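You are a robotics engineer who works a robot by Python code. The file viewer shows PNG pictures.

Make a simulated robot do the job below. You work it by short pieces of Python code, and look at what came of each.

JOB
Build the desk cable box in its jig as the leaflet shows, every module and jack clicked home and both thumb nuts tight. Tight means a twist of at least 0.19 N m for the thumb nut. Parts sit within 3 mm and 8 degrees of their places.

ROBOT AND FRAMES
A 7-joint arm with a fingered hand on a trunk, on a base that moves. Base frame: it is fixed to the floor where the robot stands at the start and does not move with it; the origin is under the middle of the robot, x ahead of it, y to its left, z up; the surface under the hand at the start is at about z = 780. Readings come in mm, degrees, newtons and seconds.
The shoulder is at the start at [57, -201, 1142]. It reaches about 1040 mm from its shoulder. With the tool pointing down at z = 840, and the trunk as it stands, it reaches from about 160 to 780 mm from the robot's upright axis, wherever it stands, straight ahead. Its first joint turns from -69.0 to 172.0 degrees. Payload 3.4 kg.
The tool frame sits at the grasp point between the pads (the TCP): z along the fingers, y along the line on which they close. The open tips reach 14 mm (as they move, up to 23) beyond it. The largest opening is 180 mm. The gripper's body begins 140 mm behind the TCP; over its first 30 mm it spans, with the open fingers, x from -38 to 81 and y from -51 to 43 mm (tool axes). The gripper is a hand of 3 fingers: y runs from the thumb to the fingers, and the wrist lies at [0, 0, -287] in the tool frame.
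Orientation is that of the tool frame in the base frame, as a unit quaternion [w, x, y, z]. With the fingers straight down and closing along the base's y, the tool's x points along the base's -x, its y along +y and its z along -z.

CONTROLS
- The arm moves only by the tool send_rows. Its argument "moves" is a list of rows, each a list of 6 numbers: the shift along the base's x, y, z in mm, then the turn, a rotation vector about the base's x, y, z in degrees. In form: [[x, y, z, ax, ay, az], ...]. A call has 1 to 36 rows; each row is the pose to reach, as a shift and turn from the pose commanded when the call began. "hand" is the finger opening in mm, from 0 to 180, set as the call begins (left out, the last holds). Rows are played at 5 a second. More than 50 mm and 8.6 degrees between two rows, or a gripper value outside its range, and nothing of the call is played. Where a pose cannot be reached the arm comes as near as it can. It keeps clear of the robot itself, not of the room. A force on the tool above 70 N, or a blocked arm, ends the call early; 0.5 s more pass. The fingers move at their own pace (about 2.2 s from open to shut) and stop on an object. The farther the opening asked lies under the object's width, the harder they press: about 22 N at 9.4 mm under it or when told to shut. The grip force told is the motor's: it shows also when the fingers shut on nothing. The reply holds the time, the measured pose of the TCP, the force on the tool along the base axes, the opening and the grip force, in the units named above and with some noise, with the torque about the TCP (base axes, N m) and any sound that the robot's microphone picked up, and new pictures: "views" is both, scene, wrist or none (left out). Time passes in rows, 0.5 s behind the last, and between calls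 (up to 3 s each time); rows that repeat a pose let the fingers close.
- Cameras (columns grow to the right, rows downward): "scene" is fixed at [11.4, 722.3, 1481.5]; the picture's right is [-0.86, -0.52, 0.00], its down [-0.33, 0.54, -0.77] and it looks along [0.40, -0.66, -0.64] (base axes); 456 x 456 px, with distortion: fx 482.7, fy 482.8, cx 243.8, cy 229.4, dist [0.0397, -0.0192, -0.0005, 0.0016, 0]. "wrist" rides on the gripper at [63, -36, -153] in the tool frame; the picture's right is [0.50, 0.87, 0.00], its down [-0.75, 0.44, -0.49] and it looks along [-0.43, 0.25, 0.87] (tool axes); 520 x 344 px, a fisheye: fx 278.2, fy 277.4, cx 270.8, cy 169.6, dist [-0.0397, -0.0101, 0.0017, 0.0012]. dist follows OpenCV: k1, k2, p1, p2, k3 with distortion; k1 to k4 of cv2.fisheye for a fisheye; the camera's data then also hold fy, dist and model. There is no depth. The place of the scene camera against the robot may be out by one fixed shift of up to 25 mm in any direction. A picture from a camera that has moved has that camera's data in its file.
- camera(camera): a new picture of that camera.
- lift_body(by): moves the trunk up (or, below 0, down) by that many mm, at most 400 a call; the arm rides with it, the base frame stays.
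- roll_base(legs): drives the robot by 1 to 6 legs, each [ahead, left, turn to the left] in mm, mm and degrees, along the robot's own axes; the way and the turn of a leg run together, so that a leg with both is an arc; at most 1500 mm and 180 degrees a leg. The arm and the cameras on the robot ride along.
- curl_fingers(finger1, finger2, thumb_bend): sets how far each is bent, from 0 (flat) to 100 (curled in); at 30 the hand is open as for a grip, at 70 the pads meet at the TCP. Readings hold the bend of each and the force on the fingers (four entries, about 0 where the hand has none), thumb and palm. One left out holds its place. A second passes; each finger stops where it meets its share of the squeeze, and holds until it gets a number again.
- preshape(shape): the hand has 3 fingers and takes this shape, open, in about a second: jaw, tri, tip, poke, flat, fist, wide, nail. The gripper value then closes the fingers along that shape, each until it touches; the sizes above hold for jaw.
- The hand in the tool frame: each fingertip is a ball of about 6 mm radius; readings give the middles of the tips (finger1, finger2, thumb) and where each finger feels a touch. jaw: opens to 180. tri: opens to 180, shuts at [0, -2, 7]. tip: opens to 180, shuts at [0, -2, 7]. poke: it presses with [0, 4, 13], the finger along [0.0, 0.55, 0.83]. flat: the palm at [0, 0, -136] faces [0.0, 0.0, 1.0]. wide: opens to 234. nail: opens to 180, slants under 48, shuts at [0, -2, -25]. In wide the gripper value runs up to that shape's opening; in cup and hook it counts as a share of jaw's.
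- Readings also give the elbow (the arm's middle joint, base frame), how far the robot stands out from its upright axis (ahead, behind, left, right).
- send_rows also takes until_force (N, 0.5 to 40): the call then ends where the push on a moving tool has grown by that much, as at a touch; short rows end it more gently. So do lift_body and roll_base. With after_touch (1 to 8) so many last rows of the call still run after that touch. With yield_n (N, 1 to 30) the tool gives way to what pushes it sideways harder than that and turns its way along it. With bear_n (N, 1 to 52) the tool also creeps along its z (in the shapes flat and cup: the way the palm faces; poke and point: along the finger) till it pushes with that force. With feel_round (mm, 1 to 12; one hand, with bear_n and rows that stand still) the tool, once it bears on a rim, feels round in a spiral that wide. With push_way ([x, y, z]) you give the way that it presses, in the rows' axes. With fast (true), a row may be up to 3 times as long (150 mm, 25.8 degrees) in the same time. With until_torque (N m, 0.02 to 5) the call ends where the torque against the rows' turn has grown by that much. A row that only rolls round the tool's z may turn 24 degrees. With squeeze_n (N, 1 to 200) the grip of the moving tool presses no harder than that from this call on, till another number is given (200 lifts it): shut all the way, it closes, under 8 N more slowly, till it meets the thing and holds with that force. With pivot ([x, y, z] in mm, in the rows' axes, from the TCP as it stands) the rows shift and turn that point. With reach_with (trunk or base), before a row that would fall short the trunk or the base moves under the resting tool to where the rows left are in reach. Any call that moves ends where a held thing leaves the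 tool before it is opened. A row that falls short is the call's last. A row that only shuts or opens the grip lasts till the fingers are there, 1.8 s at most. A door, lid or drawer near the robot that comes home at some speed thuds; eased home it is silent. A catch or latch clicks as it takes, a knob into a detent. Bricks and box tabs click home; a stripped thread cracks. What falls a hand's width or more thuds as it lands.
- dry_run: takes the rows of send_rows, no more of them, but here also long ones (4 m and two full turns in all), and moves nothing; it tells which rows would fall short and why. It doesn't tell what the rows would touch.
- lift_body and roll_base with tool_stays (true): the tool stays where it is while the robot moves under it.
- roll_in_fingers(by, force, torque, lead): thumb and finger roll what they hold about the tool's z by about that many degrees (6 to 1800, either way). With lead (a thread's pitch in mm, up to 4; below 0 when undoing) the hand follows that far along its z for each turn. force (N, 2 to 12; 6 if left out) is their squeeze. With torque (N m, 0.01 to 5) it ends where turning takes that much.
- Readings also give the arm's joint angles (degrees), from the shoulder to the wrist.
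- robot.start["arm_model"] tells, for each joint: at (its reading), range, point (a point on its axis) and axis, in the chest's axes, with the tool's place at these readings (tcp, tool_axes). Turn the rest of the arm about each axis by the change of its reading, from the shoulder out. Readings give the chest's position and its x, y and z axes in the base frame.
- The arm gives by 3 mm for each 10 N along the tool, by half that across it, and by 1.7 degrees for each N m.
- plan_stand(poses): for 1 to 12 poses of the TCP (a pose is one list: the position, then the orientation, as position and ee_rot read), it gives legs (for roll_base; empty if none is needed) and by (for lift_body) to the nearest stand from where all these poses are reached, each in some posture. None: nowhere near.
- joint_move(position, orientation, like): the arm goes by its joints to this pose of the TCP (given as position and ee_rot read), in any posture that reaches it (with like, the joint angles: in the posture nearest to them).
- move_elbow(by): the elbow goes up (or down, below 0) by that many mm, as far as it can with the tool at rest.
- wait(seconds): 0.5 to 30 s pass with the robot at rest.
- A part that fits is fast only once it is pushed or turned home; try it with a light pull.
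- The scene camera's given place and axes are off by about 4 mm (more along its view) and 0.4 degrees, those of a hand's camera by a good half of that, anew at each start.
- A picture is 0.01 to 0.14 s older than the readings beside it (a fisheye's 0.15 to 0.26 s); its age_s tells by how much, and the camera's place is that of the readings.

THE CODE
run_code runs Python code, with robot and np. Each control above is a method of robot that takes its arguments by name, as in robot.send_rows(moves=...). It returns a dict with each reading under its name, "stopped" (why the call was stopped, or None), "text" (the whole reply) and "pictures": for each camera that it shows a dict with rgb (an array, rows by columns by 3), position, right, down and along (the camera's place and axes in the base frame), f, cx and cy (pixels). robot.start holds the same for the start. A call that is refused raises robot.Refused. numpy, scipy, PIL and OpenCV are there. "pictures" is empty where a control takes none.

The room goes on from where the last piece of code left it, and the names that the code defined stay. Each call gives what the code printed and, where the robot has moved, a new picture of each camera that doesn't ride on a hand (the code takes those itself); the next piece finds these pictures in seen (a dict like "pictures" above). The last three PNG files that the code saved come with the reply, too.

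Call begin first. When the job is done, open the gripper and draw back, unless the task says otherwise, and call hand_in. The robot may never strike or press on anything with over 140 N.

Request:
begin()

```text
The code runs in /workdir/runs/start0.
time_s: 0.0
position: [487.9, -192.3, 1037.7]
ee_rot: [-0.001, 0.0, 1.0, 0.0]
force: [0.8, 0.6, 0.2]
torque: [-0.02, -0.01, -0.02]
gripper_width: 179.6
grasp_force: 0.1
shape: jaw
bend: [30.0, 30.0, 30.0]
finger forces: [0.1, 0.0, 0.0, 0.0, 0.0, 0.0]
fingertips: [[83.0, 48.9, 7.1], [-82.7, 48.0, 7.0], [0.9, -95.7, 6.8]]
joint angles: [100.9, 48.7, -66.4, 102.0, -81.7, 115.3, 145.6]
elbow: [333.3, -469.7, 1174.0]
trunk travel left (down, up): [-250.0, 292.0]
robot x, y, heading: [0.6, -0.8, -0.0]
stands out: [598.0, 256.0, 238.0, 558.0]
chest position: [40.9, -4.7, 1144.7]
chest axes: [[0.9919, 0.0006, -0.1272], [0.0, 1.0, 0.0044], [0.1272, -0.0044, 0.9919]]
at 0 s; pictures: scene
```

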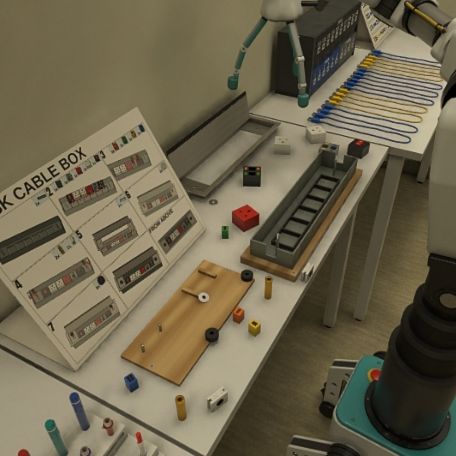

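```python
from PIL import Image
import cv2, json
print(robot.start.keys())
print(robot.start['arm_model'])
r=robot.camera(camera='wrist')
print(r['text'])
w=r['pictures']['wrist']
print({k:v for k,v in w.items() if k!='rgb'})
s=robot.start['pictures']['scene']
print({k:v for k,v in s.items() if k!='rgb'})
def up(a,name,k=2):
    Image.fromarray(a).resize((int(a.shape[1]*k),int(a.shape[0]*k)),Image.LANCZOS).save(name)
up(w['rgb'],'w.png',2.5); up(s['rgb'],'s.png',2.5)
```

```text
dict_keys(['stopped', 'text', 'time_s', 'position', 'ee_rot', 'force', 'torque', 'gripper_width', 'grasp_force', 'shape', 'bend', 'finger forces', 'fingertips', 'joint angles', 'elbow', 'trunk travel left (down, up)', 'robot x, y, heading', 'stands out', 'chest position', 'chest axes', 'pictures', 'arm_model'])
{'at': [100.87, 48.66, -66.39, 101.96, -81.74, 115.34, 145.59], 'range': [[-66.0, 170.0], [-23.0, 147.0], [-147.0, 147.0], [2.0, 144.0], [-164.0, 164.0], [-115.0, 115.0], [-172.0, 172.0]], 'point': [[15.7, -121.0, 0.8], [15.7, -195.9, 1.1], [90.5, -282.5, 16.1], [284.2, -465.2, 68.0], [359.8, -399.6, 130.6], [414.6, -181.1, 240.1], [421.7, -181.5, 185.6]], 'axis': [[-0.0006, -1.0, 0.0044], [0.1921, -0.0044, -0.9814], [0.6478, -0.7506, 0.1302], [-0.4713, -0.2606, 0.8426], [0.4514, 0.7495, 0.4843], [-0.8176, 0.5648, -0.1121], [0.13, -0.0087, -0.9915]], 'slides': [False, False, False, False, False, False, False], 'tcp': [451.9, -183.5, -44.7], 'tool_axes': [[-0.9915, -0.0003, -0.13], [0.0008, 1.0, -0.0086], [0.13, -0.0087, -0.9915]]}
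taken
{'position': array([ 424.1, -228.9, 1192.9]), 'right': array([-0.4999,  0.8661,  0.0012]), 'down': array([0.7542, 0.4346, 0.4923]), 'along': array([ 0.4258,  0.2471, -0.8704]), 'f': 278.2, 'cx': 270.8, 'cy': 169.6, 'fy': 277.4, 'dist': array([-0.0397, -0.0101,  0.0017,  0.0012]), 'model': 'fisheye', 'age_s': 0.192}
{'position': array([  11.4,  722.3, 1481.5]), 'right': array([-0.8561, -0.5168,  0.    ]), 'down': array([-0.3281,  0.5436, -0.7725]), 'along': array([ 0.3992, -0.6614, -0.635 ]), 'f': 482.7, 'cx': 243.8, 'cy': 229.4, 'fy': 482.8, 'dist': array([ 0.0397, -0.0192, -0.0005,  0.0016,  0.    ]), 'model': 'radial', 'age_s': 0.04}
at 0 s; pictures: w.png, s.png
```

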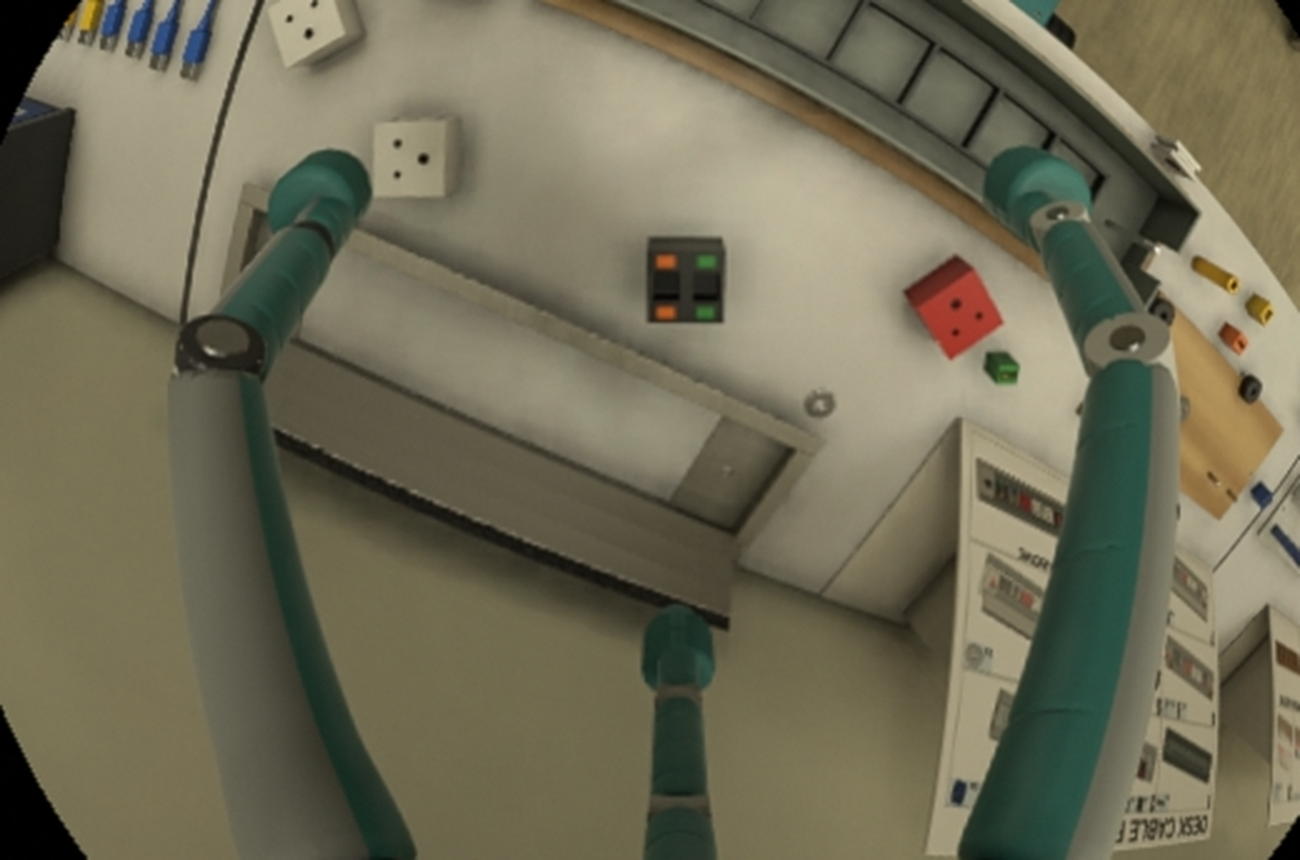

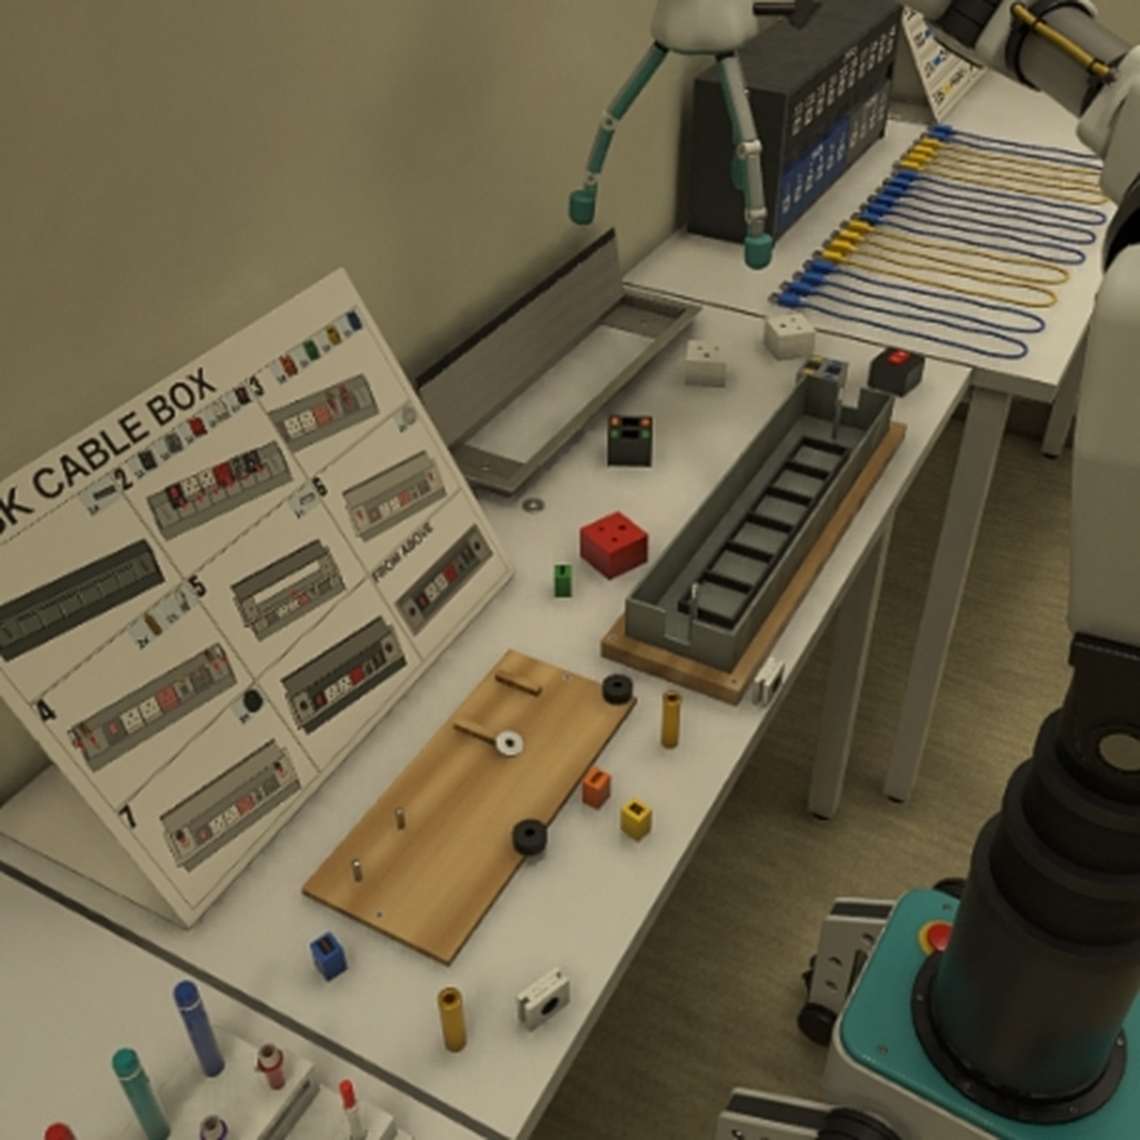

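```python
from scipy.spatial.transform import Rotation as Rot
import os
def rays(c,uv):
    uv=np.array(uv,float).reshape(-1,1,2)
    K=np.array([[c['f'],0,c['cx']],[0,c['fy'],c['cy']],[0,0,1]])
    if c['model']=='fisheye':
        p=cv2.fisheye.undistortPoints(uv,K,np.array(c['dist']))
    else:
        p=cv2.undistortPoints(uv,K,np.array(c['dist']))
    p=p.reshape(-1,2)
    d=p[:,:1]*c['right']+p[:,1:]*c['down']+c['along']
    return d/np.linalg.norm(d,axis=1,keepdims=True)
def onz(c,uv,z=780):
    d=rays(c,uv); t=(z-c['position'][2])/d[:,2]
    return np.squeeze(c['position']+d*t[:,None])
def proj(c,P):
    P=np.array(P,float).reshape(-1,3)-c['position']
    X=P@c['right'];Y=P@c['down'];Z=P@c['along']
    if c['model']=='fisheye':
        r=np.hypot(X,Y)+1e-9; th=np.arctan2(r,Z); k=c['dist']
        td=th*(1+k[0]*th**2+k[1]*th**4+k[2]*th**6+k[3]*th**8)
        return np.stack([c['cx']+c['f']*td*X/r,c['cy']+c['fy']*td*Y/r],1)
    x=X/Z;y=Y/Z;r2=x*x+y*y;k=c['dist']
    g=1+k[0]*r2+k[1]*r2**2+k[4]*r2**3
    xd=x*g+2*k[2]*x*y+k[3]*(r2+2*x*x); yd=y*g+k[2]*(r2+2*y*y)+2*k[3]*x*y
    return np.stack([c['cx']+c['f']*xd,c['cy']+c['fy']*yd],1)
def tri(obs):
    A=np.zeros((3,3));b=np.zeros(3)
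    for c,uv in obs:
        d=rays(c,uv)[0];M=np.eye(3)-np.outer(d,d);A+=M;b+=M@c['position']
    p=np.linalg.solve(A,b)
    res=[np.linalg.norm(np.cross(p-c['position'],rays(c,uv)[0])) for c,uv in obs]
    return p,np.round(res,1)
np.set_printoptions(precision=1,suppress=True,linewidth=160)
def S(u,v,k=2.5): return ((u+.5)/k-.5,(v+.5)/k-.5)
pts={'leaf_bl':(190,925),'leaf_br':(513,575),'jig_c1':(603,655),'jig_c2':(740,700),'jig_c3':(905,435),'board1':(303,890),'board2':(450,962),'board3':(635,700),'board4':(510,652),'blue':(330,970),'sp1':(455,1045),'clamp1':(545,1020),'yellow':(636,832),'orange':(596,800),'sp2':(670,742),'clamp2':(768,695),'green':(563,592),'red':(613,560),'washer':(533,505),'blk':(630,455),'wh1':(705,378),'wh2':(790,348),'switch':(895,385),'tabcorner':(970,368),'tabfront':(520,1135)}
for k,v in pts.items(): print(k,onz(s,S(*v)))
print(tri([(s,S(533,505)),(w,S(820,403))]))
print(tri([(s,S(513,575)),(w,S(962,420))]))
print(tri([(s,S(343,268)),(w,S(930,855))]))
```

```text
leaf_bl [502.7 456.5 780. ]
leaf_br [528.   38.5 780. ]
jig_c1 [402.1  86.9 780. ]
jig_c2 [279.2  74.8 780. ]
jig_c3 [ 305.1 -368.8  780. ]
board1 [456.8 396.4 780. ]
board2 [335.5 389.2 780. ]
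board3 [352.1 118.9 780. ]
board4 [471.6 124.6 780. ]
blue [399.  434.2 780. ]
sp1 [297.8 434.  780. ]
clamp1 [259.3 391.3 780. ]
yellow [284.3 234.2 780. ]
orange [324.7 223.9 780. ]
sp2 [305.6 144.4 780. ]
clamp2 [262.3  57.9 780. ]
green [475.8  35.1 780. ]
red [461.  -27.5 780. ]
washer [572.9 -60.9 780. ]
blk [ 535.7 -186.1  780. ]
wh1 [ 541.9 -365.3  780. ]
wh2 [ 488.1 -478.3  780. ]
switch [ 351.4 -461.   780. ]
tabcorner [ 291.7 -540.6  780. ]
tabfront [231.9 459.1 780. ]
(array([558.9, -43.1, 795.8]), array([1.2, 1.2]))
(array([516.1,  54. , 795.8]), array([0.2, 0.2]))
(array([ 658. ,   60.7, 1053.3]), array([3.7, 3.7]))
at 0 s; pictures: none, as the robot has not moved
```

```python
def q2R(q): return Rot.from_quat([q[1],q[2],q[3],q[0]])
def R2q(R):
    q=R.as_quat(); return [q[3],q[0],q[1],q[2]]
ST={'r':robot.start}
def upd(r):
    if 'position' in r: ST['r']=r
    return r
def cur():
    r=ST['r']; return np.array(r['position'],float), q2R(r['ee_rot'])
R0=Rot.from_matrix(np.array([[-1,0,0],[0,1,0],[0,0,-1]]).T)
def Rz(a): return Rot.from_euler('z',a,degrees=True)
def Ry(a): return Rot.from_euler('y',a,degrees=True)
def Rx(a): return Rot.from_euler('x',a,degrees=True)
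def down(yaw): return Rz(yaw)*R0
def mkrows(dp,rv,step=40,astep=7.5,nmin=1):
    n=max(nmin,int(np.ceil(np.linalg.norm(dp)/step)),int(np.ceil(np.linalg.norm(rv)/astep)))
    return [list(map(float,np.r_[dp,rv]*(i+1)/n)) for i in range(n)]
def brief(r):
    p=np.array(r['position']);R=q2R(r['ee_rot'])
    e=(R*R0.inv()).as_euler('ZYX',degrees=True)
    return f"t={r['time_s']} p={p} ypr={e} F={np.array(r['force'])} T={r['torque']} w={r['gripper_width']} g={r['grasp_force']} stop={r['stopped']}"+(f" SOUND={r['sound']}" if r.get('sound') else '')
def goto(p=None,R=None,step=40,astep=7.5,dry=False,v=True,**kw):
    p0,Rc=cur()
    dp=np.zeros(3) if p is None else np.array(p,float)-p0
    rv=np.zeros(3) if R is None else (R*Rc.inv()).as_rotvec(degrees=True)
    rows=mkrows(dp,rv,step,astep)
    if dry:
        r=robot.dry_run(moves=rows[-36:]); print(r['text']); return r
    r=upd(robot.send_rows(moves=rows,**kw))
    if v: print(brief(r))
    return r
CP=np.array([63,-36,-153.]); CA=np.array([-0.426,0.247,0.870])
PICS={}
def snap(name=None,cam='wrist'):
    r=robot.camera(camera=cam); c=r['pictures'][cam]
    c['tcp']=cur()
    if name: PICS[name]=c
    return c
Rl=Rz(3)*Ry(-28)*down(-30)
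print(Rl.apply(CA))
campos=np.array([575,255,925])+np.array([-0.87,-0.05,0.48])*300
pl=campos-Rl.apply(CP); print(pl)
goto(pl,Rl,dry=True)
```

```text
[ 0.8  0.  -0.5]
[449.7 246.8 968. ]
would fall short: row 10, 11, 12 (row 10: joint 1, 7 at its end (1 is at the shoulder); short by 12.0 mm and 1.0 degrees; another posture of the arm reaches the last pose; with reach_with the robot looks for a place from which the rows are in reach)
fingertips at the last pose, as now bent (base frame): [[405.0, 328.0, 941.0], [536.0, 252.0, 1008.0], [413.0, 162.0, 941.0]]
at 0 s; pictures: scene
```

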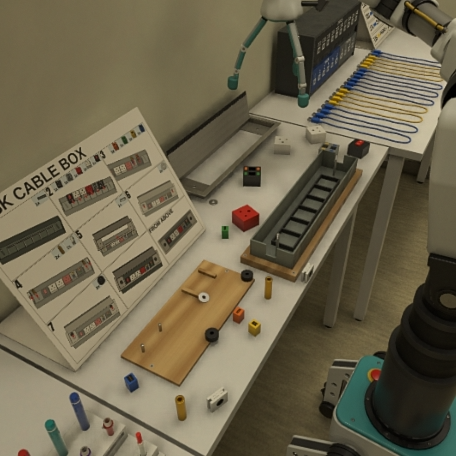

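```python
print(onz(s,S(803,1015),50), onz(s,S(722,1100),180), onz(s,S(832,902),180), onz(s,S(822,818),0), onz(s,S(897,800),0))
r=robot.plan_stand(poses=[list(pl)+R2q(Rl)]); print(r['text'])
for yaw in (-30,-10,0,20):
    Rl=Rz(3)*Ry(-28)*down(yaw)
    pl=campos-Rl.apply(CP); print(yaw,pl)
    goto(pl,Rl,dry=True)
```

```text
[ 237.1 -131.4   50. ] [251.4  86.4 180. ] [ 248.9 -216.7  180. ] [ 355.2 -481.3    0. ] [ 269.3 -575.5    0. ]
legs: []
by: 0.0
-30 [449.7 246.8 968. ]
would fall short: row 10, 11, 12 (row 10: joint 1, 7 at its end (1 is at the shoulder); short by 12.0 mm and 1.0 degrees; another posture of the arm reaches the last pose; with reach_with the robot looks for a place from which the rows are in reach)
fingertips at the last pose, as now bent (base frame): [[405.0, 328.0, 941.0], [536.0, 252.0, 1008.0], [413.0, 162.0, 941.0]]
-10 [444.7 271.4 966. ]
would fall short: row 12 (row 12: joint 2, 7 at its end (1 is at the shoulder); short by 36.0 mm and 2.0 degrees; another posture of the arm reaches the last pose; with reach_with the robot looks for a place from which the rows are in reach)
fingertips at the last pose, as now bent (base frame): [[379.0, 330.0, 927.0], [524.0, 309.0, 1004.0], [437.0, 177.0, 953.0]]
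0 [439.4 282.6 963.5]
would fall short: row 13 (row 13: joint 2, 7 at its end (1 is at the shoulder); short by 23.0 mm and 2.0 degrees; another posture of the arm reaches the last pose; with reach_with the robot looks for a place from which the rows are in reach)
fingertips at the last pose, as now bent (base frame): [[366.0, 327.0, 920.0], [512.0, 335.0, 998.0], [446.0, 187.0, 959.0]]
20 [424.2 301.2 955.9]
every row is in reach
fingertips at the last pose, as now bent (base frame): [[342.0, 314.0, 907.0], [476.0, 378.0, 980.0], [460.0, 213.0, 967.0]]
at 0 s; pictures: scene
```

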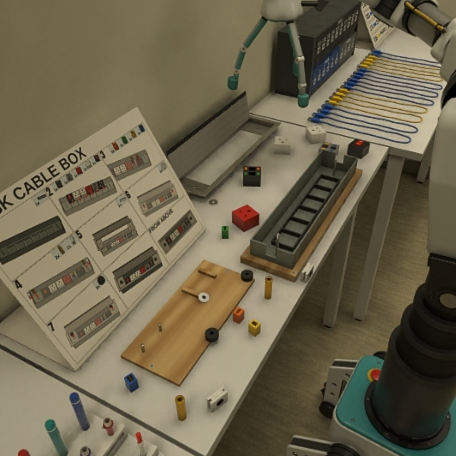

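```python
goto([400,-100,1040],down(0)); a=snap('o1')
goto([380,100,1040],down(0)); b=snap('o2')
print(ST['r']['joint angles'],ST['r']['elbow'])
up(a['rgb'],'a.png',2.5); up(b['rgb'],'b.png',2.5)
```

```text
t=2.3 p=[ 395.8  -98.2 1044.7] ypr=[0.  0.1 0.1] F=[ 0.1 -0.3  0.8] T=[0.02, 0.02, -0.03] w=179.6 g=0.1 stop=None
t=4.7 p=[ 384.3  101.  1037.4] ypr=[ 0.1 -0.2  0.1] F=[ 0.4 -0.2  0.4] T=[0.04, -0.01, 0.0] w=179.6 g=0.1 stop=None
[131.6, 12.5, -100.2, 100.8, -57.4, 82.7, 173.0] [374.0, -251.9, 1354.9]
at 5 s; pictures: scene, a.png, b.png
```

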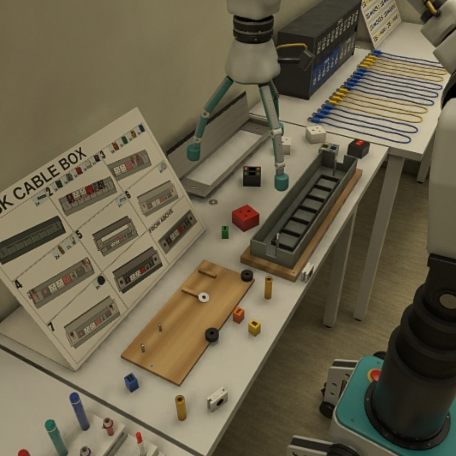

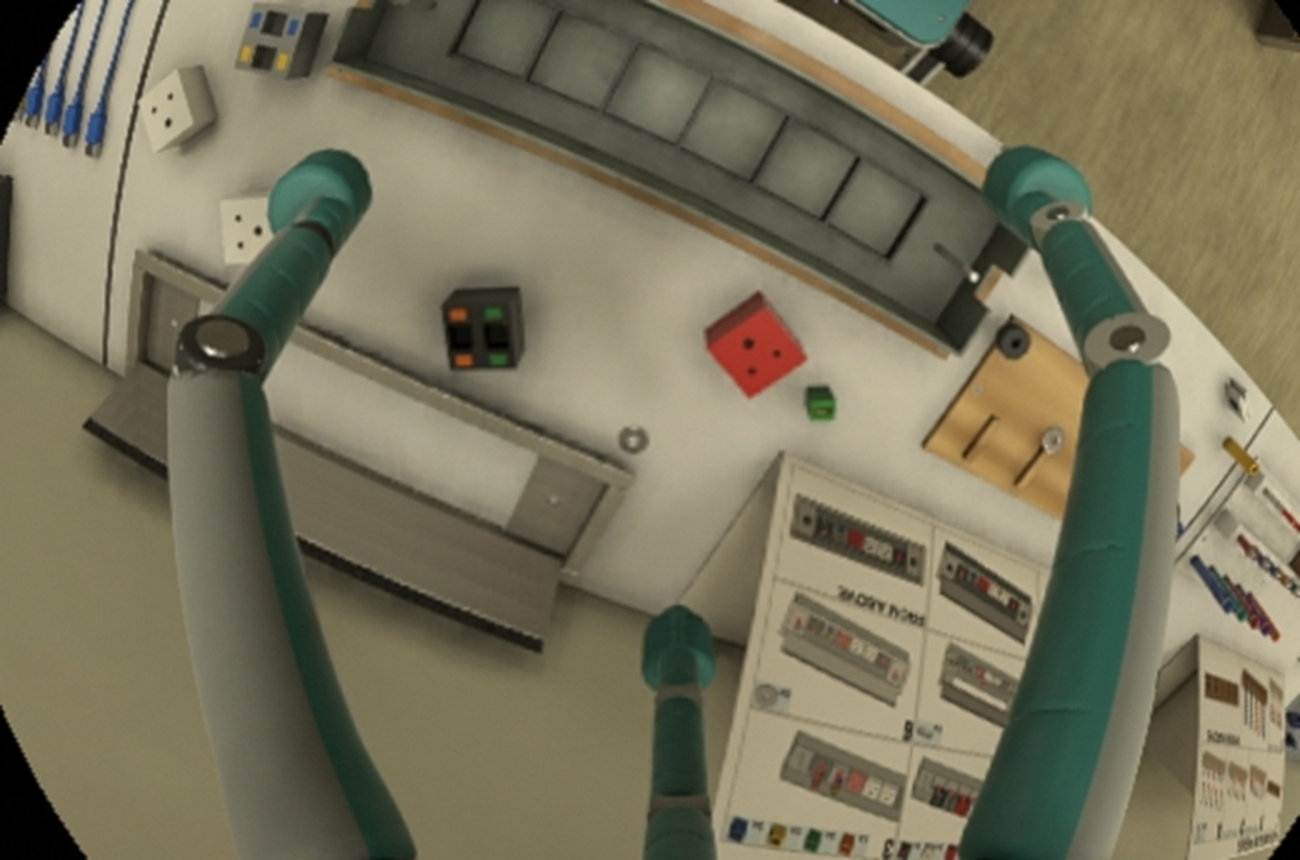

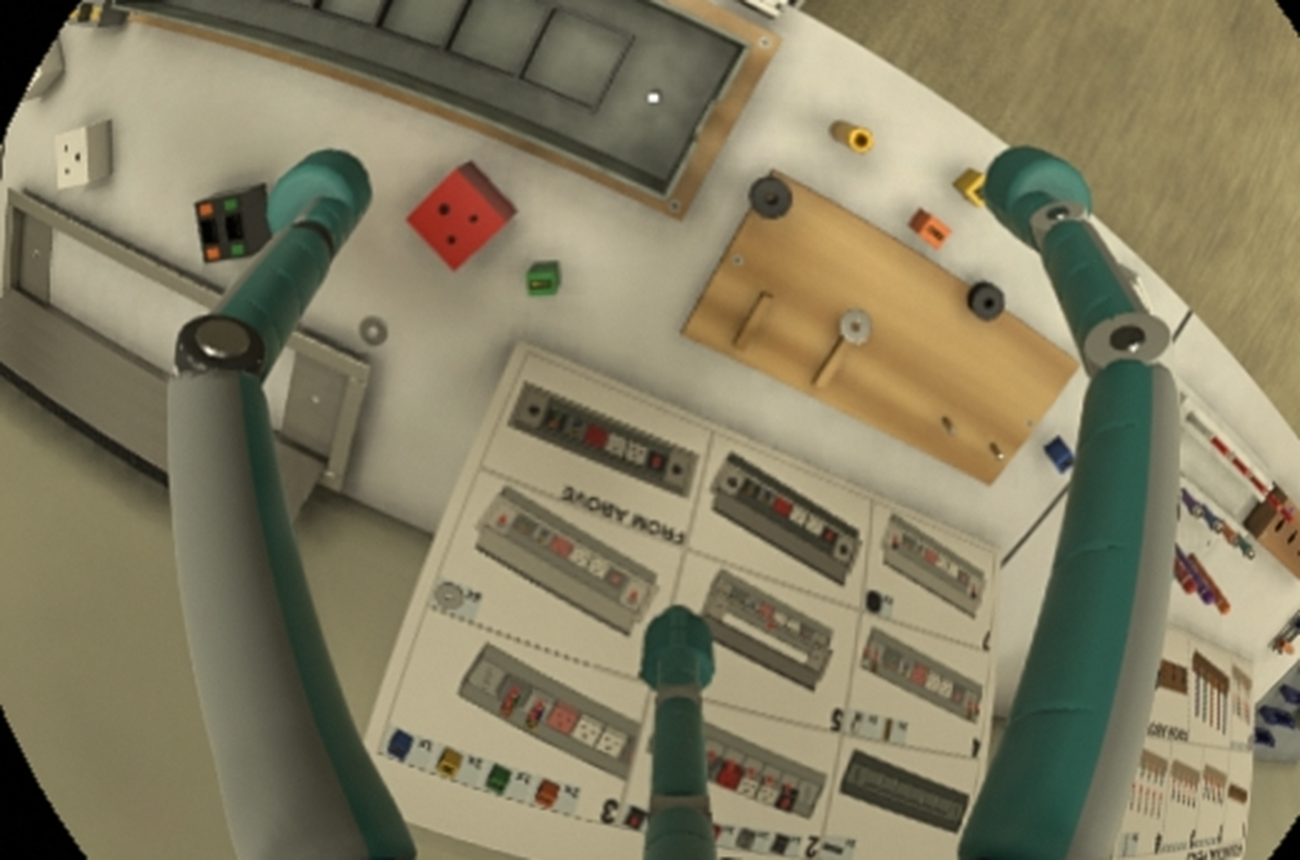

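```python
r=upd(robot.wait(seconds=0.5)); print(brief(r))
a,b=PICS['o1'],PICS['o2']
print(tri([(w,S(820,403)),(a,S(633,440)),(b,S(373,330))]))
L0,_=tri([(w,S(962,420)),(a,S(783,452)),(b,S(522,342))]);print(L0,_)
print(tri([(w,S(957,790)),(a,S(738,830)),(b,S(400,745))]))
print(tri([(s,S(190,925)),(b,S(999,545))]))
print(tri([(s,S(343,268)),(w,S(930,855))]))
print(tri([(s,S(253,702)),(b,S(874,602))]))
print(tri([(s,S(354,321)),(b,S(400,745))]))
```

```text
t=5.2 p=[ 383.9  100.6 1037.8] ypr=[ 0.1 -0.2  0.1] F=[-0.3 -0.5 -0.5] T=[-0.04, 0.03, -0.03] w=179.6 g=0.0 stop=None
(array([563.2, -36.4, 781.4]), array([0.8, 1.2, 0.5]))
[519.   61.4 783.7] [0.9 1.4 0.5]
(array([ 646.7,   88. , 1008.2]), array([1.5, 1.2, 0.4]))
(array([487.5, 462.1, 794.7]), array([4.1, 4.1]))
(array([ 658. ,   60.7, 1053.3]), array([3.7, 3.7]))
(array([534.6, 338.1, 870.3]), array([2.6, 2.6]))
(array([ 630.2,   85.9, 1023.8]), array([5.2, 5.2]))
at 5 s; pictures: scene
```

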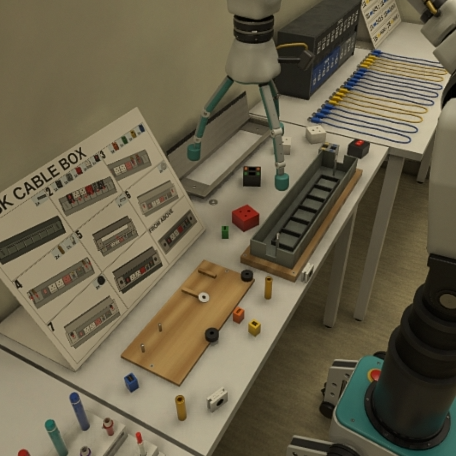

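```python
LU=np.array([0.06,-0.998,0]) # leaflet right
LV=np.array([0.5*0.998,0.5*0.06,0.866]) # leaflet up
LN=np.cross(LU,LV); print(LN*100)
LO=np.array([494,480,783.]) # bottom-left
def Lp(u,v): return LO+u*LU+v*LV
CRi=np.array([0.5,0.866,0]);CD=np.cross(CA,CRi)
def camR(n,roll):
    n=np.array(n)/np.linalg.norm(n)
    dn=np.array([0,0,1.]);dn=dn-n*(dn@n);dn/=np.linalg.norm(dn)
    rt=np.cross(dn,n)
    M=np.stack([rt,dn,n],1)@np.linalg.inv(np.stack([CRi,CD,CA],1))
    return Rot.from_rotvec(n*np.radians(roll))*Rot.from_matrix(M)
for roll in (-90,-60,-30,0):
    Rl=camR(-LN,roll)
    cp=Lp(210,150)+LN*280
    pl=cp-Rl.apply(CP)
    print(roll,pl,Rl.apply([0,0,100]))
    goto(pl,Rl,dry=True)
```

```text
[-86.4  -5.2  50. ]
-90 [486.4 257.  968.8] [ 78.2 -44.6 -43.5]
would fall short: row 8, 9, 10, 11 (row 8: joint 2, 6 at its end (1 is at the shoulder); short by 14.0 mm and 5.0 degrees; no clear posture reaches the last pose from here; it does with the base -71.0 mm ahead and 71.0 to the left; it does with the tool turned by [17.0, 24.0, 7.0] degrees about the base axes; with reach_with the robot looks for a place from which the rows are in reach)
fingertips at the last pose, as now bent (base frame): [[432.0, 207.0, 904.0], [527.0, 338.0, 941.0], [514.0, 212.0, 1049.0]]
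-60 [483.2 258.2 963.4] [ 65.5 -38.8 -64.8]
would fall short: row 7, 8 (row 7: joint 2, 6 at its end (1 is at the shoulder); short by 14.0 mm and 4.0 degrees; no clear posture reaches the last pose from here; it does with the base 71.0 mm ahead and 71.0 to the left; it does with the tool turned by [7.0, 13.0, -1.0] degrees about the base axes; with reach_with the robot looks for a place from which the rows are in reach)
fingertips at the last pose, as now bent (base frame): [[420.0, 255.0, 889.0], [544.0, 329.0, 970.0], [496.0, 176.0, 1014.0]]
-30 [480.7 262.4 959.4] [ 55.4 -21.4 -80.4]
would fall short: row 5, 6 (row 5: joint 2, 7 at its end (1 is at the shoulder); short by 22.0 mm and 4.0 degrees; another posture of the arm reaches the last pose; with reach_with the robot looks for a place from which the rows are in reach)
fingertips at the last pose, as now bent (base frame): [[421.0, 307.0, 897.0], [558.0, 305.0, 992.0], [471.0, 165.0, 969.0]]
0 [479.4 268.4 957.8] [ 50.7   3.  -86.2]
would fall short: row 5, 6 (row 5: joint 1, 2, 7 at its end (1 is at the shoulder); short by 17.0 mm and 3.0 degrees; another posture of the arm reaches the last pose; with reach_with the robot looks for a place from which the rows are in reach)
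fingertips at the last pose, as now bent (base frame): [[436.0, 347.0, 926.0], [564.0, 272.0, 999.0], [445.0, 181.0, 927.0]]
at 5 s; pictures: scene
```

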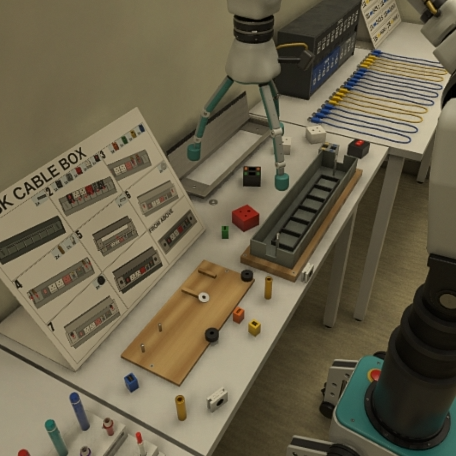

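```python
r=upd(robot.roll_base(legs=[[-60,0,0],[0,250,0]])); print(r['text'])
for roll in (-30,0,30):
    Rl=camR(-LN,roll)
    cp=Lp(210,150)+LN*280
    pl=cp-Rl.apply(CP)
    print(roll,pl,Rl.apply([0,0,100]))
    goto(pl,Rl,dry=True)
```

```text
time_s: 8.5
position: [321.6, 354.1, 1037.6]
ee_rot: [0.002, -0.003, 1.0, 0.0]
force: [0.5, 0.2, 0.0]
torque: [-0.02, -0.04, 0.04]
gripper_width: 179.6
grasp_force: 0.0
shape: jaw
bend: [30.0, 30.0, 30.0]
finger forces: [0.1, 0.0, 0.0, 0.0, 0.1, 0.0]
fingertips: [[83.0, 48.9, 7.1], [-82.7, 48.0, 7.0], [0.9, -95.7, 6.8]]
joint angles: [131.6, 13.5, -100.1, 101.6, -57.5, 82.6, 173.0]
elbow: [313.5, -5.3, 1354.1]
trunk travel left (down, up): [-251.0, 291.0]
robot x, y, heading: [-59.9, 251.6, 0.3]
stands out: [491.0, 280.0, 264.0, 317.0]
chest position: [-20.4, 253.8, 1144.1]
chest axes: [[0.992, 0.0056, -0.1258], [-0.0061, 1.0, -0.003], [0.1258, 0.0037, 0.9921]]
-30 [480.7 262.4 959.4] [ 55.4 -21.4 -80.4]
would fall short: row 5 (row 5: joint 3, 7 at its end (1 is at the shoulder); short by 15.0 mm and 3.0 degrees; another posture of the arm reaches the last pose; with reach_with the robot looks for a place from which the rows are in reach)
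fingertips at the last pose, as now bent (base frame): [[423.0, 307.0, 899.0], [560.0, 306.0, 993.0], [473.0, 166.0, 971.0]]
0 [479.4 268.4 957.8] [ 50.7   3.  -86.2]
would fall short: row 5, 6 (row 5: joint 3, 7 at its end (1 is at the shoulder); short by 20.0 mm and 5.0 degrees; another posture of the arm reaches the last pose; with reach_with the robot looks for a place from which the rows are in reach)
fingertips at the last pose, as now bent (base frame): [[437.0, 347.0, 928.0], [566.0, 272.0, 1001.0], [447.0, 182.0, 928.0]]
30 [479.7 274.6 959.1] [ 52.5  27.8 -80.5]
would fall short: row 6, 7, 8, 9 (row 6: joint 3, 7 at its end (1 is at the shoulder); short by 15.0 mm and 5.0 degrees; another posture of the arm reaches the last pose; with reach_with the robot looks for a place from which the rows are in reach)
fingertips at the last pose, as now bent (base frame): [[461.0, 367.0, 970.0], [563.0, 238.0, 993.0], [428.0, 220.0, 898.0]]
at 9 s; pictures: scene
```

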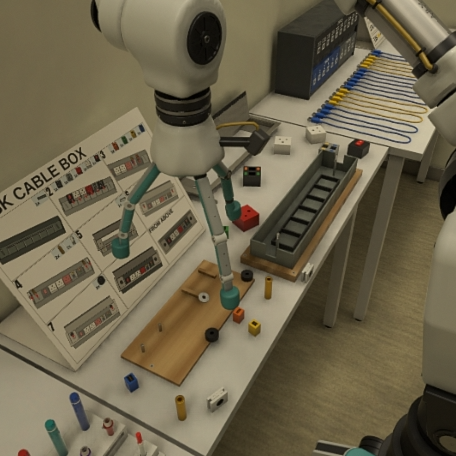

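```python
AM=robot.start['arm_model']
Q0=np.array(AM['at']);RNG=np.array(AM['range']);PT=np.array(AM['point']);AX=np.array(AM['axis']);AX/=np.linalg.norm(AX,axis=1,keepdims=True)
def fk(q,r=None,full=False):
    r=r or ST['r']
    R=np.eye(3);t=np.zeros(3);pts=[]
    for i in range(7):
        Ri=Rot.from_rotvec(AX[i]*np.radians(q[i]-Q0[i])).as_matrix()
        t=t+R@(PT[i]-Ri@PT[i]);R=R@Ri
        pts.append(R@PT[i]+t)
    C=np.array(r['chest axes']).T;c=np.array(r['chest position'])
    p=C@(R@np.array(AM['tcp'])+t)+c
    Rt=C@R@np.array(AM['tool_axes']).T
    if full: return p,Rot.from_matrix(Rt),[C@x+c for x in pts]
    return p,Rot.from_matrix(Rt)
print(fk(ST['r']['joint angles'])[0],cur()[0])
from scipy.optimize import least_squares
def iks(p,R,n=30,seed=0):
    rng=np.random.default_rng(seed);out=[]
    mid=RNG.mean(1);half=(RNG[:,1]-RNG[:,0])/2
    def f(q):
        pp,RR=fk(q)
        return np.r_[(pp-p),(RR*R.inv()).as_rotvec(degrees=True)*3,0.5*((q-mid)/half)**3]
    for i in range(n):
        q=rng.uniform(RNG[:,0],RNG[:,1])
        o=least_squares(f,q,bounds=(RNG[:,0],RNG[:,1]),max_nfev=60)
        if np.linalg.norm(o.fun[:6])<2 and not any(np.abs(o.x-x).max()<15 for x in out): out.append(o.x)
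    return out
Rl=camR(-LN,0);pl=Lp(210,150)+LN*280-Rl.apply(CP)
for q in iks(pl,Rl,14): print(q,fk(q,full=True)[2][3])
print()
for yaw in (0,90,180):
    print(yaw)
    for q in iks(np.array([350,100,850]),down(yaw),8): print(q,fk(q,full=True)[2][3])
```

```text
[ 318.2  357.9 1039. ] [ 321.6  354.1 1037.6]
[ 122.8   27.  -103.3  114.8 -100.5   75.9 -153. ] [ 322.1  -86.  1293.3]
[ 145.4   16.2 -129.   114.7  -86.7   50.7 -151.1] [ 262.   -21.6 1412.7]
[104.4  30.6 -91.3 135.9  66.3 -93.2  42. ] [ 342.3 -107.8 1189. ]

0
[ 116.    53.3 -113.8  122.2  -84.6   76.6  156.3] [ 242.2 -230.9 1216.4]
[-43.7 136.1  40.2 122.5 -75.1  59.3 152.6] [ 239.1 -191.2 1311.6]
[ 79.7  54.1 -70.4 122.2 -95.6  99.5 156.2] [ 240.2 -235.  1081.7]
90
[103.5  55.3 -98.8 122.2 -88.5  84.7  66.8] [ 242.3 -238.7 1169. ]
[-45.5 134.7  42.8 122.5 -76.3  61.3  63.3] [ 239.6 -197.4 1301.1]
[ 87.3  55.2 -79.5 122.2 -93.2  94.6  66.7] [ 241.2 -238.8 1110.4]
180
[-30.6 147.   30.  143.6 102.4 -43.4 172. ] [ 222.  -135.  1390.8]
[ 93.2  55.6 -86.6 122.2 -91.5  91.  -23.2] [ 241.8 -240.  1131.9]
at 9 s; pictures: none, as the robot has not moved
```

```python
def spin(a,**kw):
    z=cur()[1].apply([0,0,-1])
    n=int(np.ceil(abs(a)/20))
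    rows=[]
    while abs(a)>1e-6:
        d=np.clip(a,-160,160); a-=d
        n=int(np.ceil(abs(d)/20))
        r=upd(robot.send_rows(moves=[[0,0,0]+list(map(float,z*d*(i+1)/n)) for i in range(n)],**kw))
    print(brief(r),r['joint angles'])
goto([380,250,1037]); spin(330)
Rl=camR(-LN,0);pl=Lp(210,150)+LN*300-Rl.apply(CP)
goto(pl,Rl,dry=True)
```

```text
t=9.9 p=[ 382.   260.2 1035.8] ypr=[ 0.6 -0.2 -0.5] F=[ 0.3  1.1 -0.7] T=[-0.07, -0.06, 0.02] w=179.6 g=0.1 stop=None
t=15.1 p=[ 378.9  250.2 1037.2] ypr=[-29.9  -0.4   0.3] F=[ 0.3 -1.1 -0.3] T=[0.0, 0.01, -0.02] w=179.6 g=0.1 stop=None [109.1, 26.6, -78.9, 102.4, -75.7, 103.6, -161.3]
every row is in reach
fingertips at the last pose, as now bent (base frame): [[421.0, 346.0, 937.0], [550.0, 271.0, 1011.0], [431.0, 180.0, 938.0]]
at 15 s; pictures: scene
```

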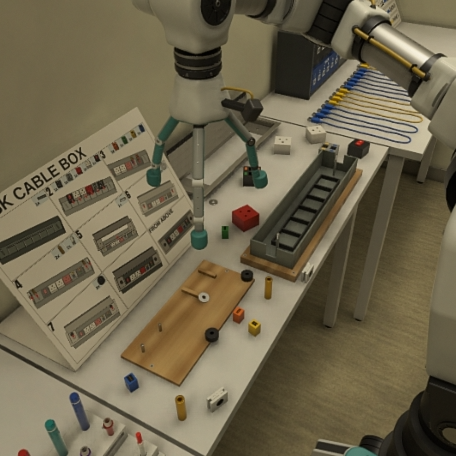

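```python
def goto(p=None,R=None,step=40,astep=7.5,dry=False,v=True,hold=2,**kw):
    p0,Rc=cur()
    dp=np.zeros(3) if p is None else np.array(p,float)-p0
    rv=np.zeros(3) if R is None else (R*Rc.inv()).as_rotvec(degrees=True)
    rows=mkrows(dp,rv,step,astep)
    if dry:
        r=robot.dry_run(moves=rows[-36:]); print(r['text']); return r
    rows=(rows+[rows[-1]]*hold)
    if len(rows)>36: rows=rows[:36]; print('TRUNC')
    r=upd(robot.send_rows(moves=rows,**kw))
    if v: print(brief(r))
    return r
def rect(c,O,U,V,ur,vr,k=3,interp=cv2.INTER_CUBIC):
    us=np.arange(ur[0],ur[1],1/k);vs=np.arange(vr[1],vr[0],-1/k)
    uu,vv=np.meshgrid(us,vs)
    P=np.array(O)+uu[...,None]*np.array(U)+vv[...,None]*np.array(V)
    m=proj(c,P.reshape(-1,3)).reshape(uu.shape+(2,)).astype(np.float32)
    return cv2.remap(c['rgb'],m[...,0],m[...,1],interp)
goto(pl,Rl); c=snap('L1')
up(c['rgb'],'a.png',2.5)
Image.fromarray(rect(c,LO,LU,LV,(-10,430),(-10,310),3)).save('b.png')
```

```text
t=16.7 p=[461.5 264.1 967. ] ypr=[-30.1 -26.   15.9] F=[ 0.2  0.1 -0.1] T=[0.05, 0.02, 0.01] w=179.6 g=0.1 stop=None
at 17 s; pictures: scene, a.png, b.png
```

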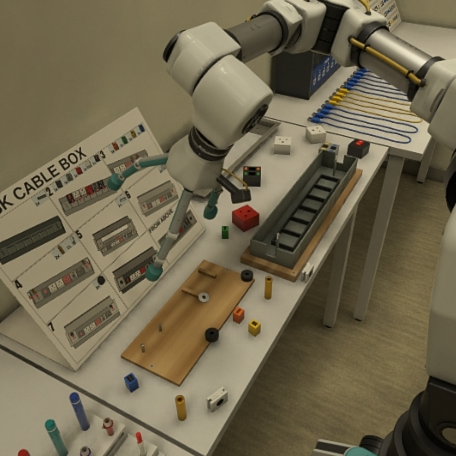

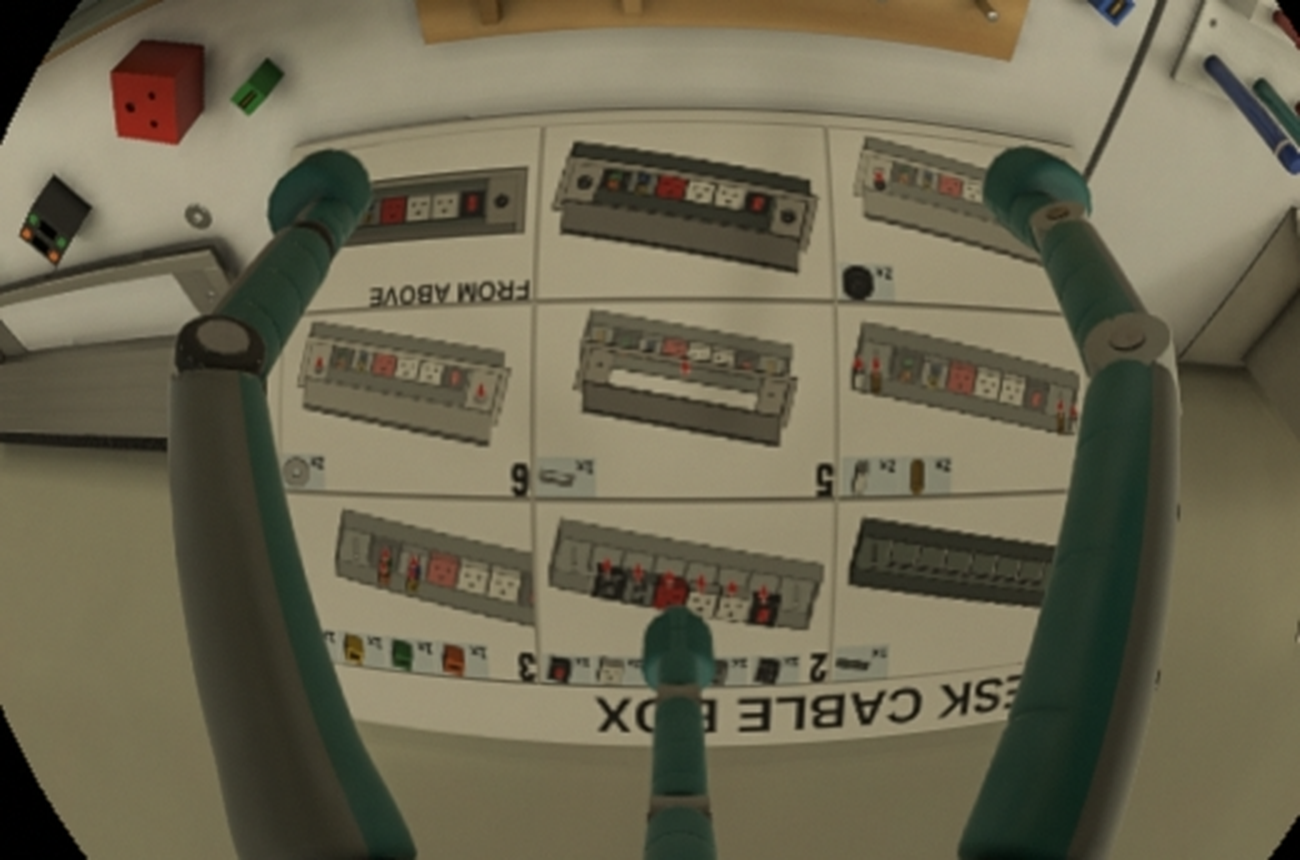

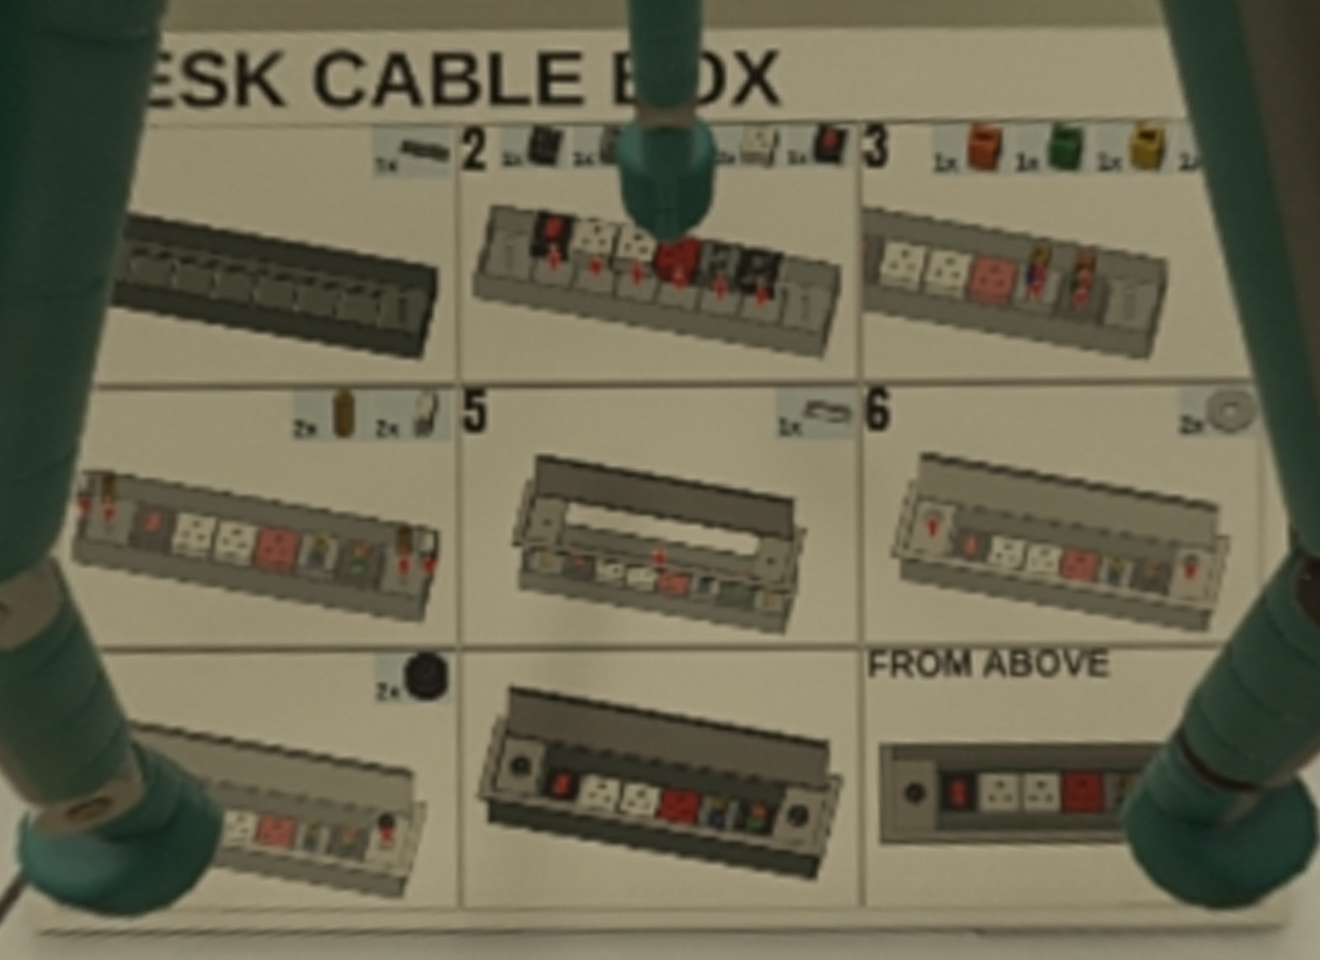

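```python
r=upd(robot.curl_fingers(finger1=10,finger2=100,thumb_bend=10)); print(r['fingertips'],r['bend'])
r=upd(robot.wait(seconds=1.5)); print(r['fingertips'],r['bend'])
print([(np.array(t)-CP)@CA for t in r['fingertips']])
c=snap(); up(c['rgb'],'a.png',2)
```

```text
[[108.0, 61.9, -6.1], [-15.1, 8.8, 10.9], [-0.2, -124.9, -7.0]] [10.0, 64.0, 7.0]
[[108.0, 61.9, -6.1], [33.7, -20.4, -25.6], [-0.2, -124.9, -7.0]] [10.0, 86.0, 7.0]
[np.float64(132.8143), np.float64(127.173), np.float64(131.9849)]
at 20 s; pictures: scene, a.png
```

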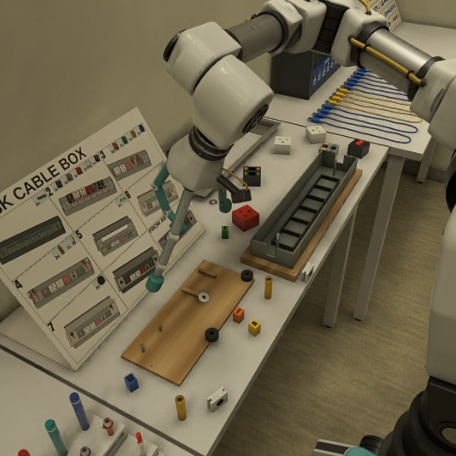

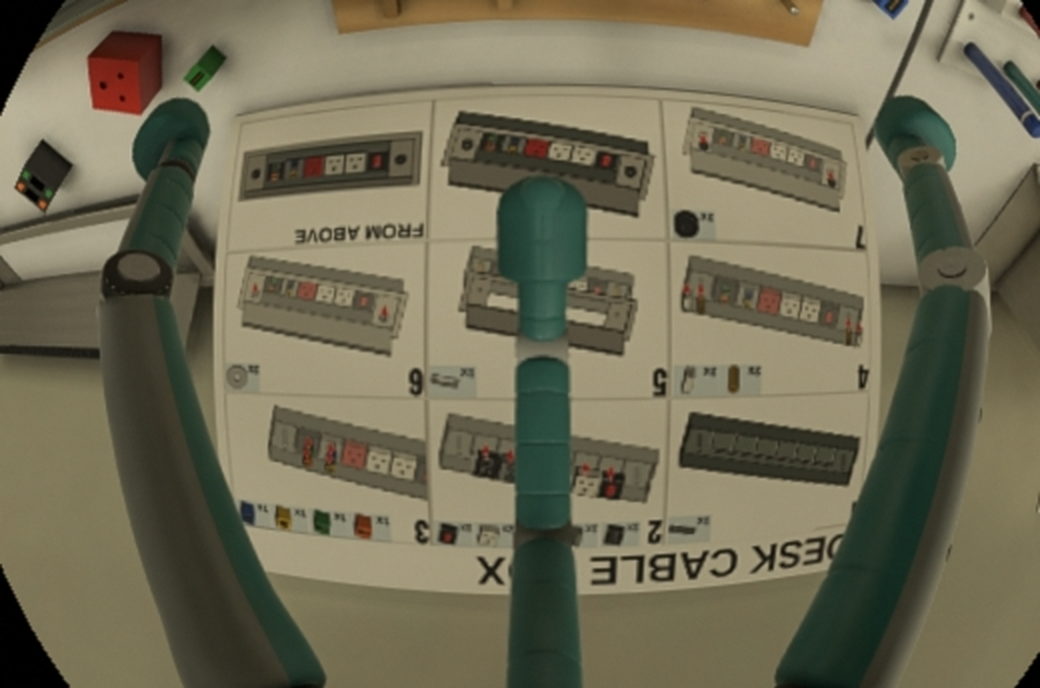

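```python
def viewleaf(u,v,d=200,name=None):
    pl=Lp(u,v)+LN*d-Rl.apply(CP)
    goto(pl,Rl,step=30,hold=3)
    return snap(name)
c1=viewleaf(290,225,name='L2')
Image.fromarray(rect(c1,LO,LU,LV,(135,420),(90,275),5)).save('a.png')
c2=viewleaf(280,95,name='L3')
Image.fromarray(rect(c2,LO,LU,LV,(135,420),(0,185),5)).save('b.png')
```

```text
t=23.8 p=[591.8 196.  983. ] ypr=[-30.9 -26.6  16.9] F=[1.  0.1 0.5] T=[0.0, -0.02, 0.04] w=201.3 g=0.0 stop=None
t=24.1 p=[591.9 196.3 983.1] ypr=[-30.9 -26.6  16.9] F=[-0.1  0.5  0.4] T=[-0.03, -0.01, -0.01] w=201.3 g=0.0 stop=None
at 24 s; pictures: scene, a.png, b.png
```

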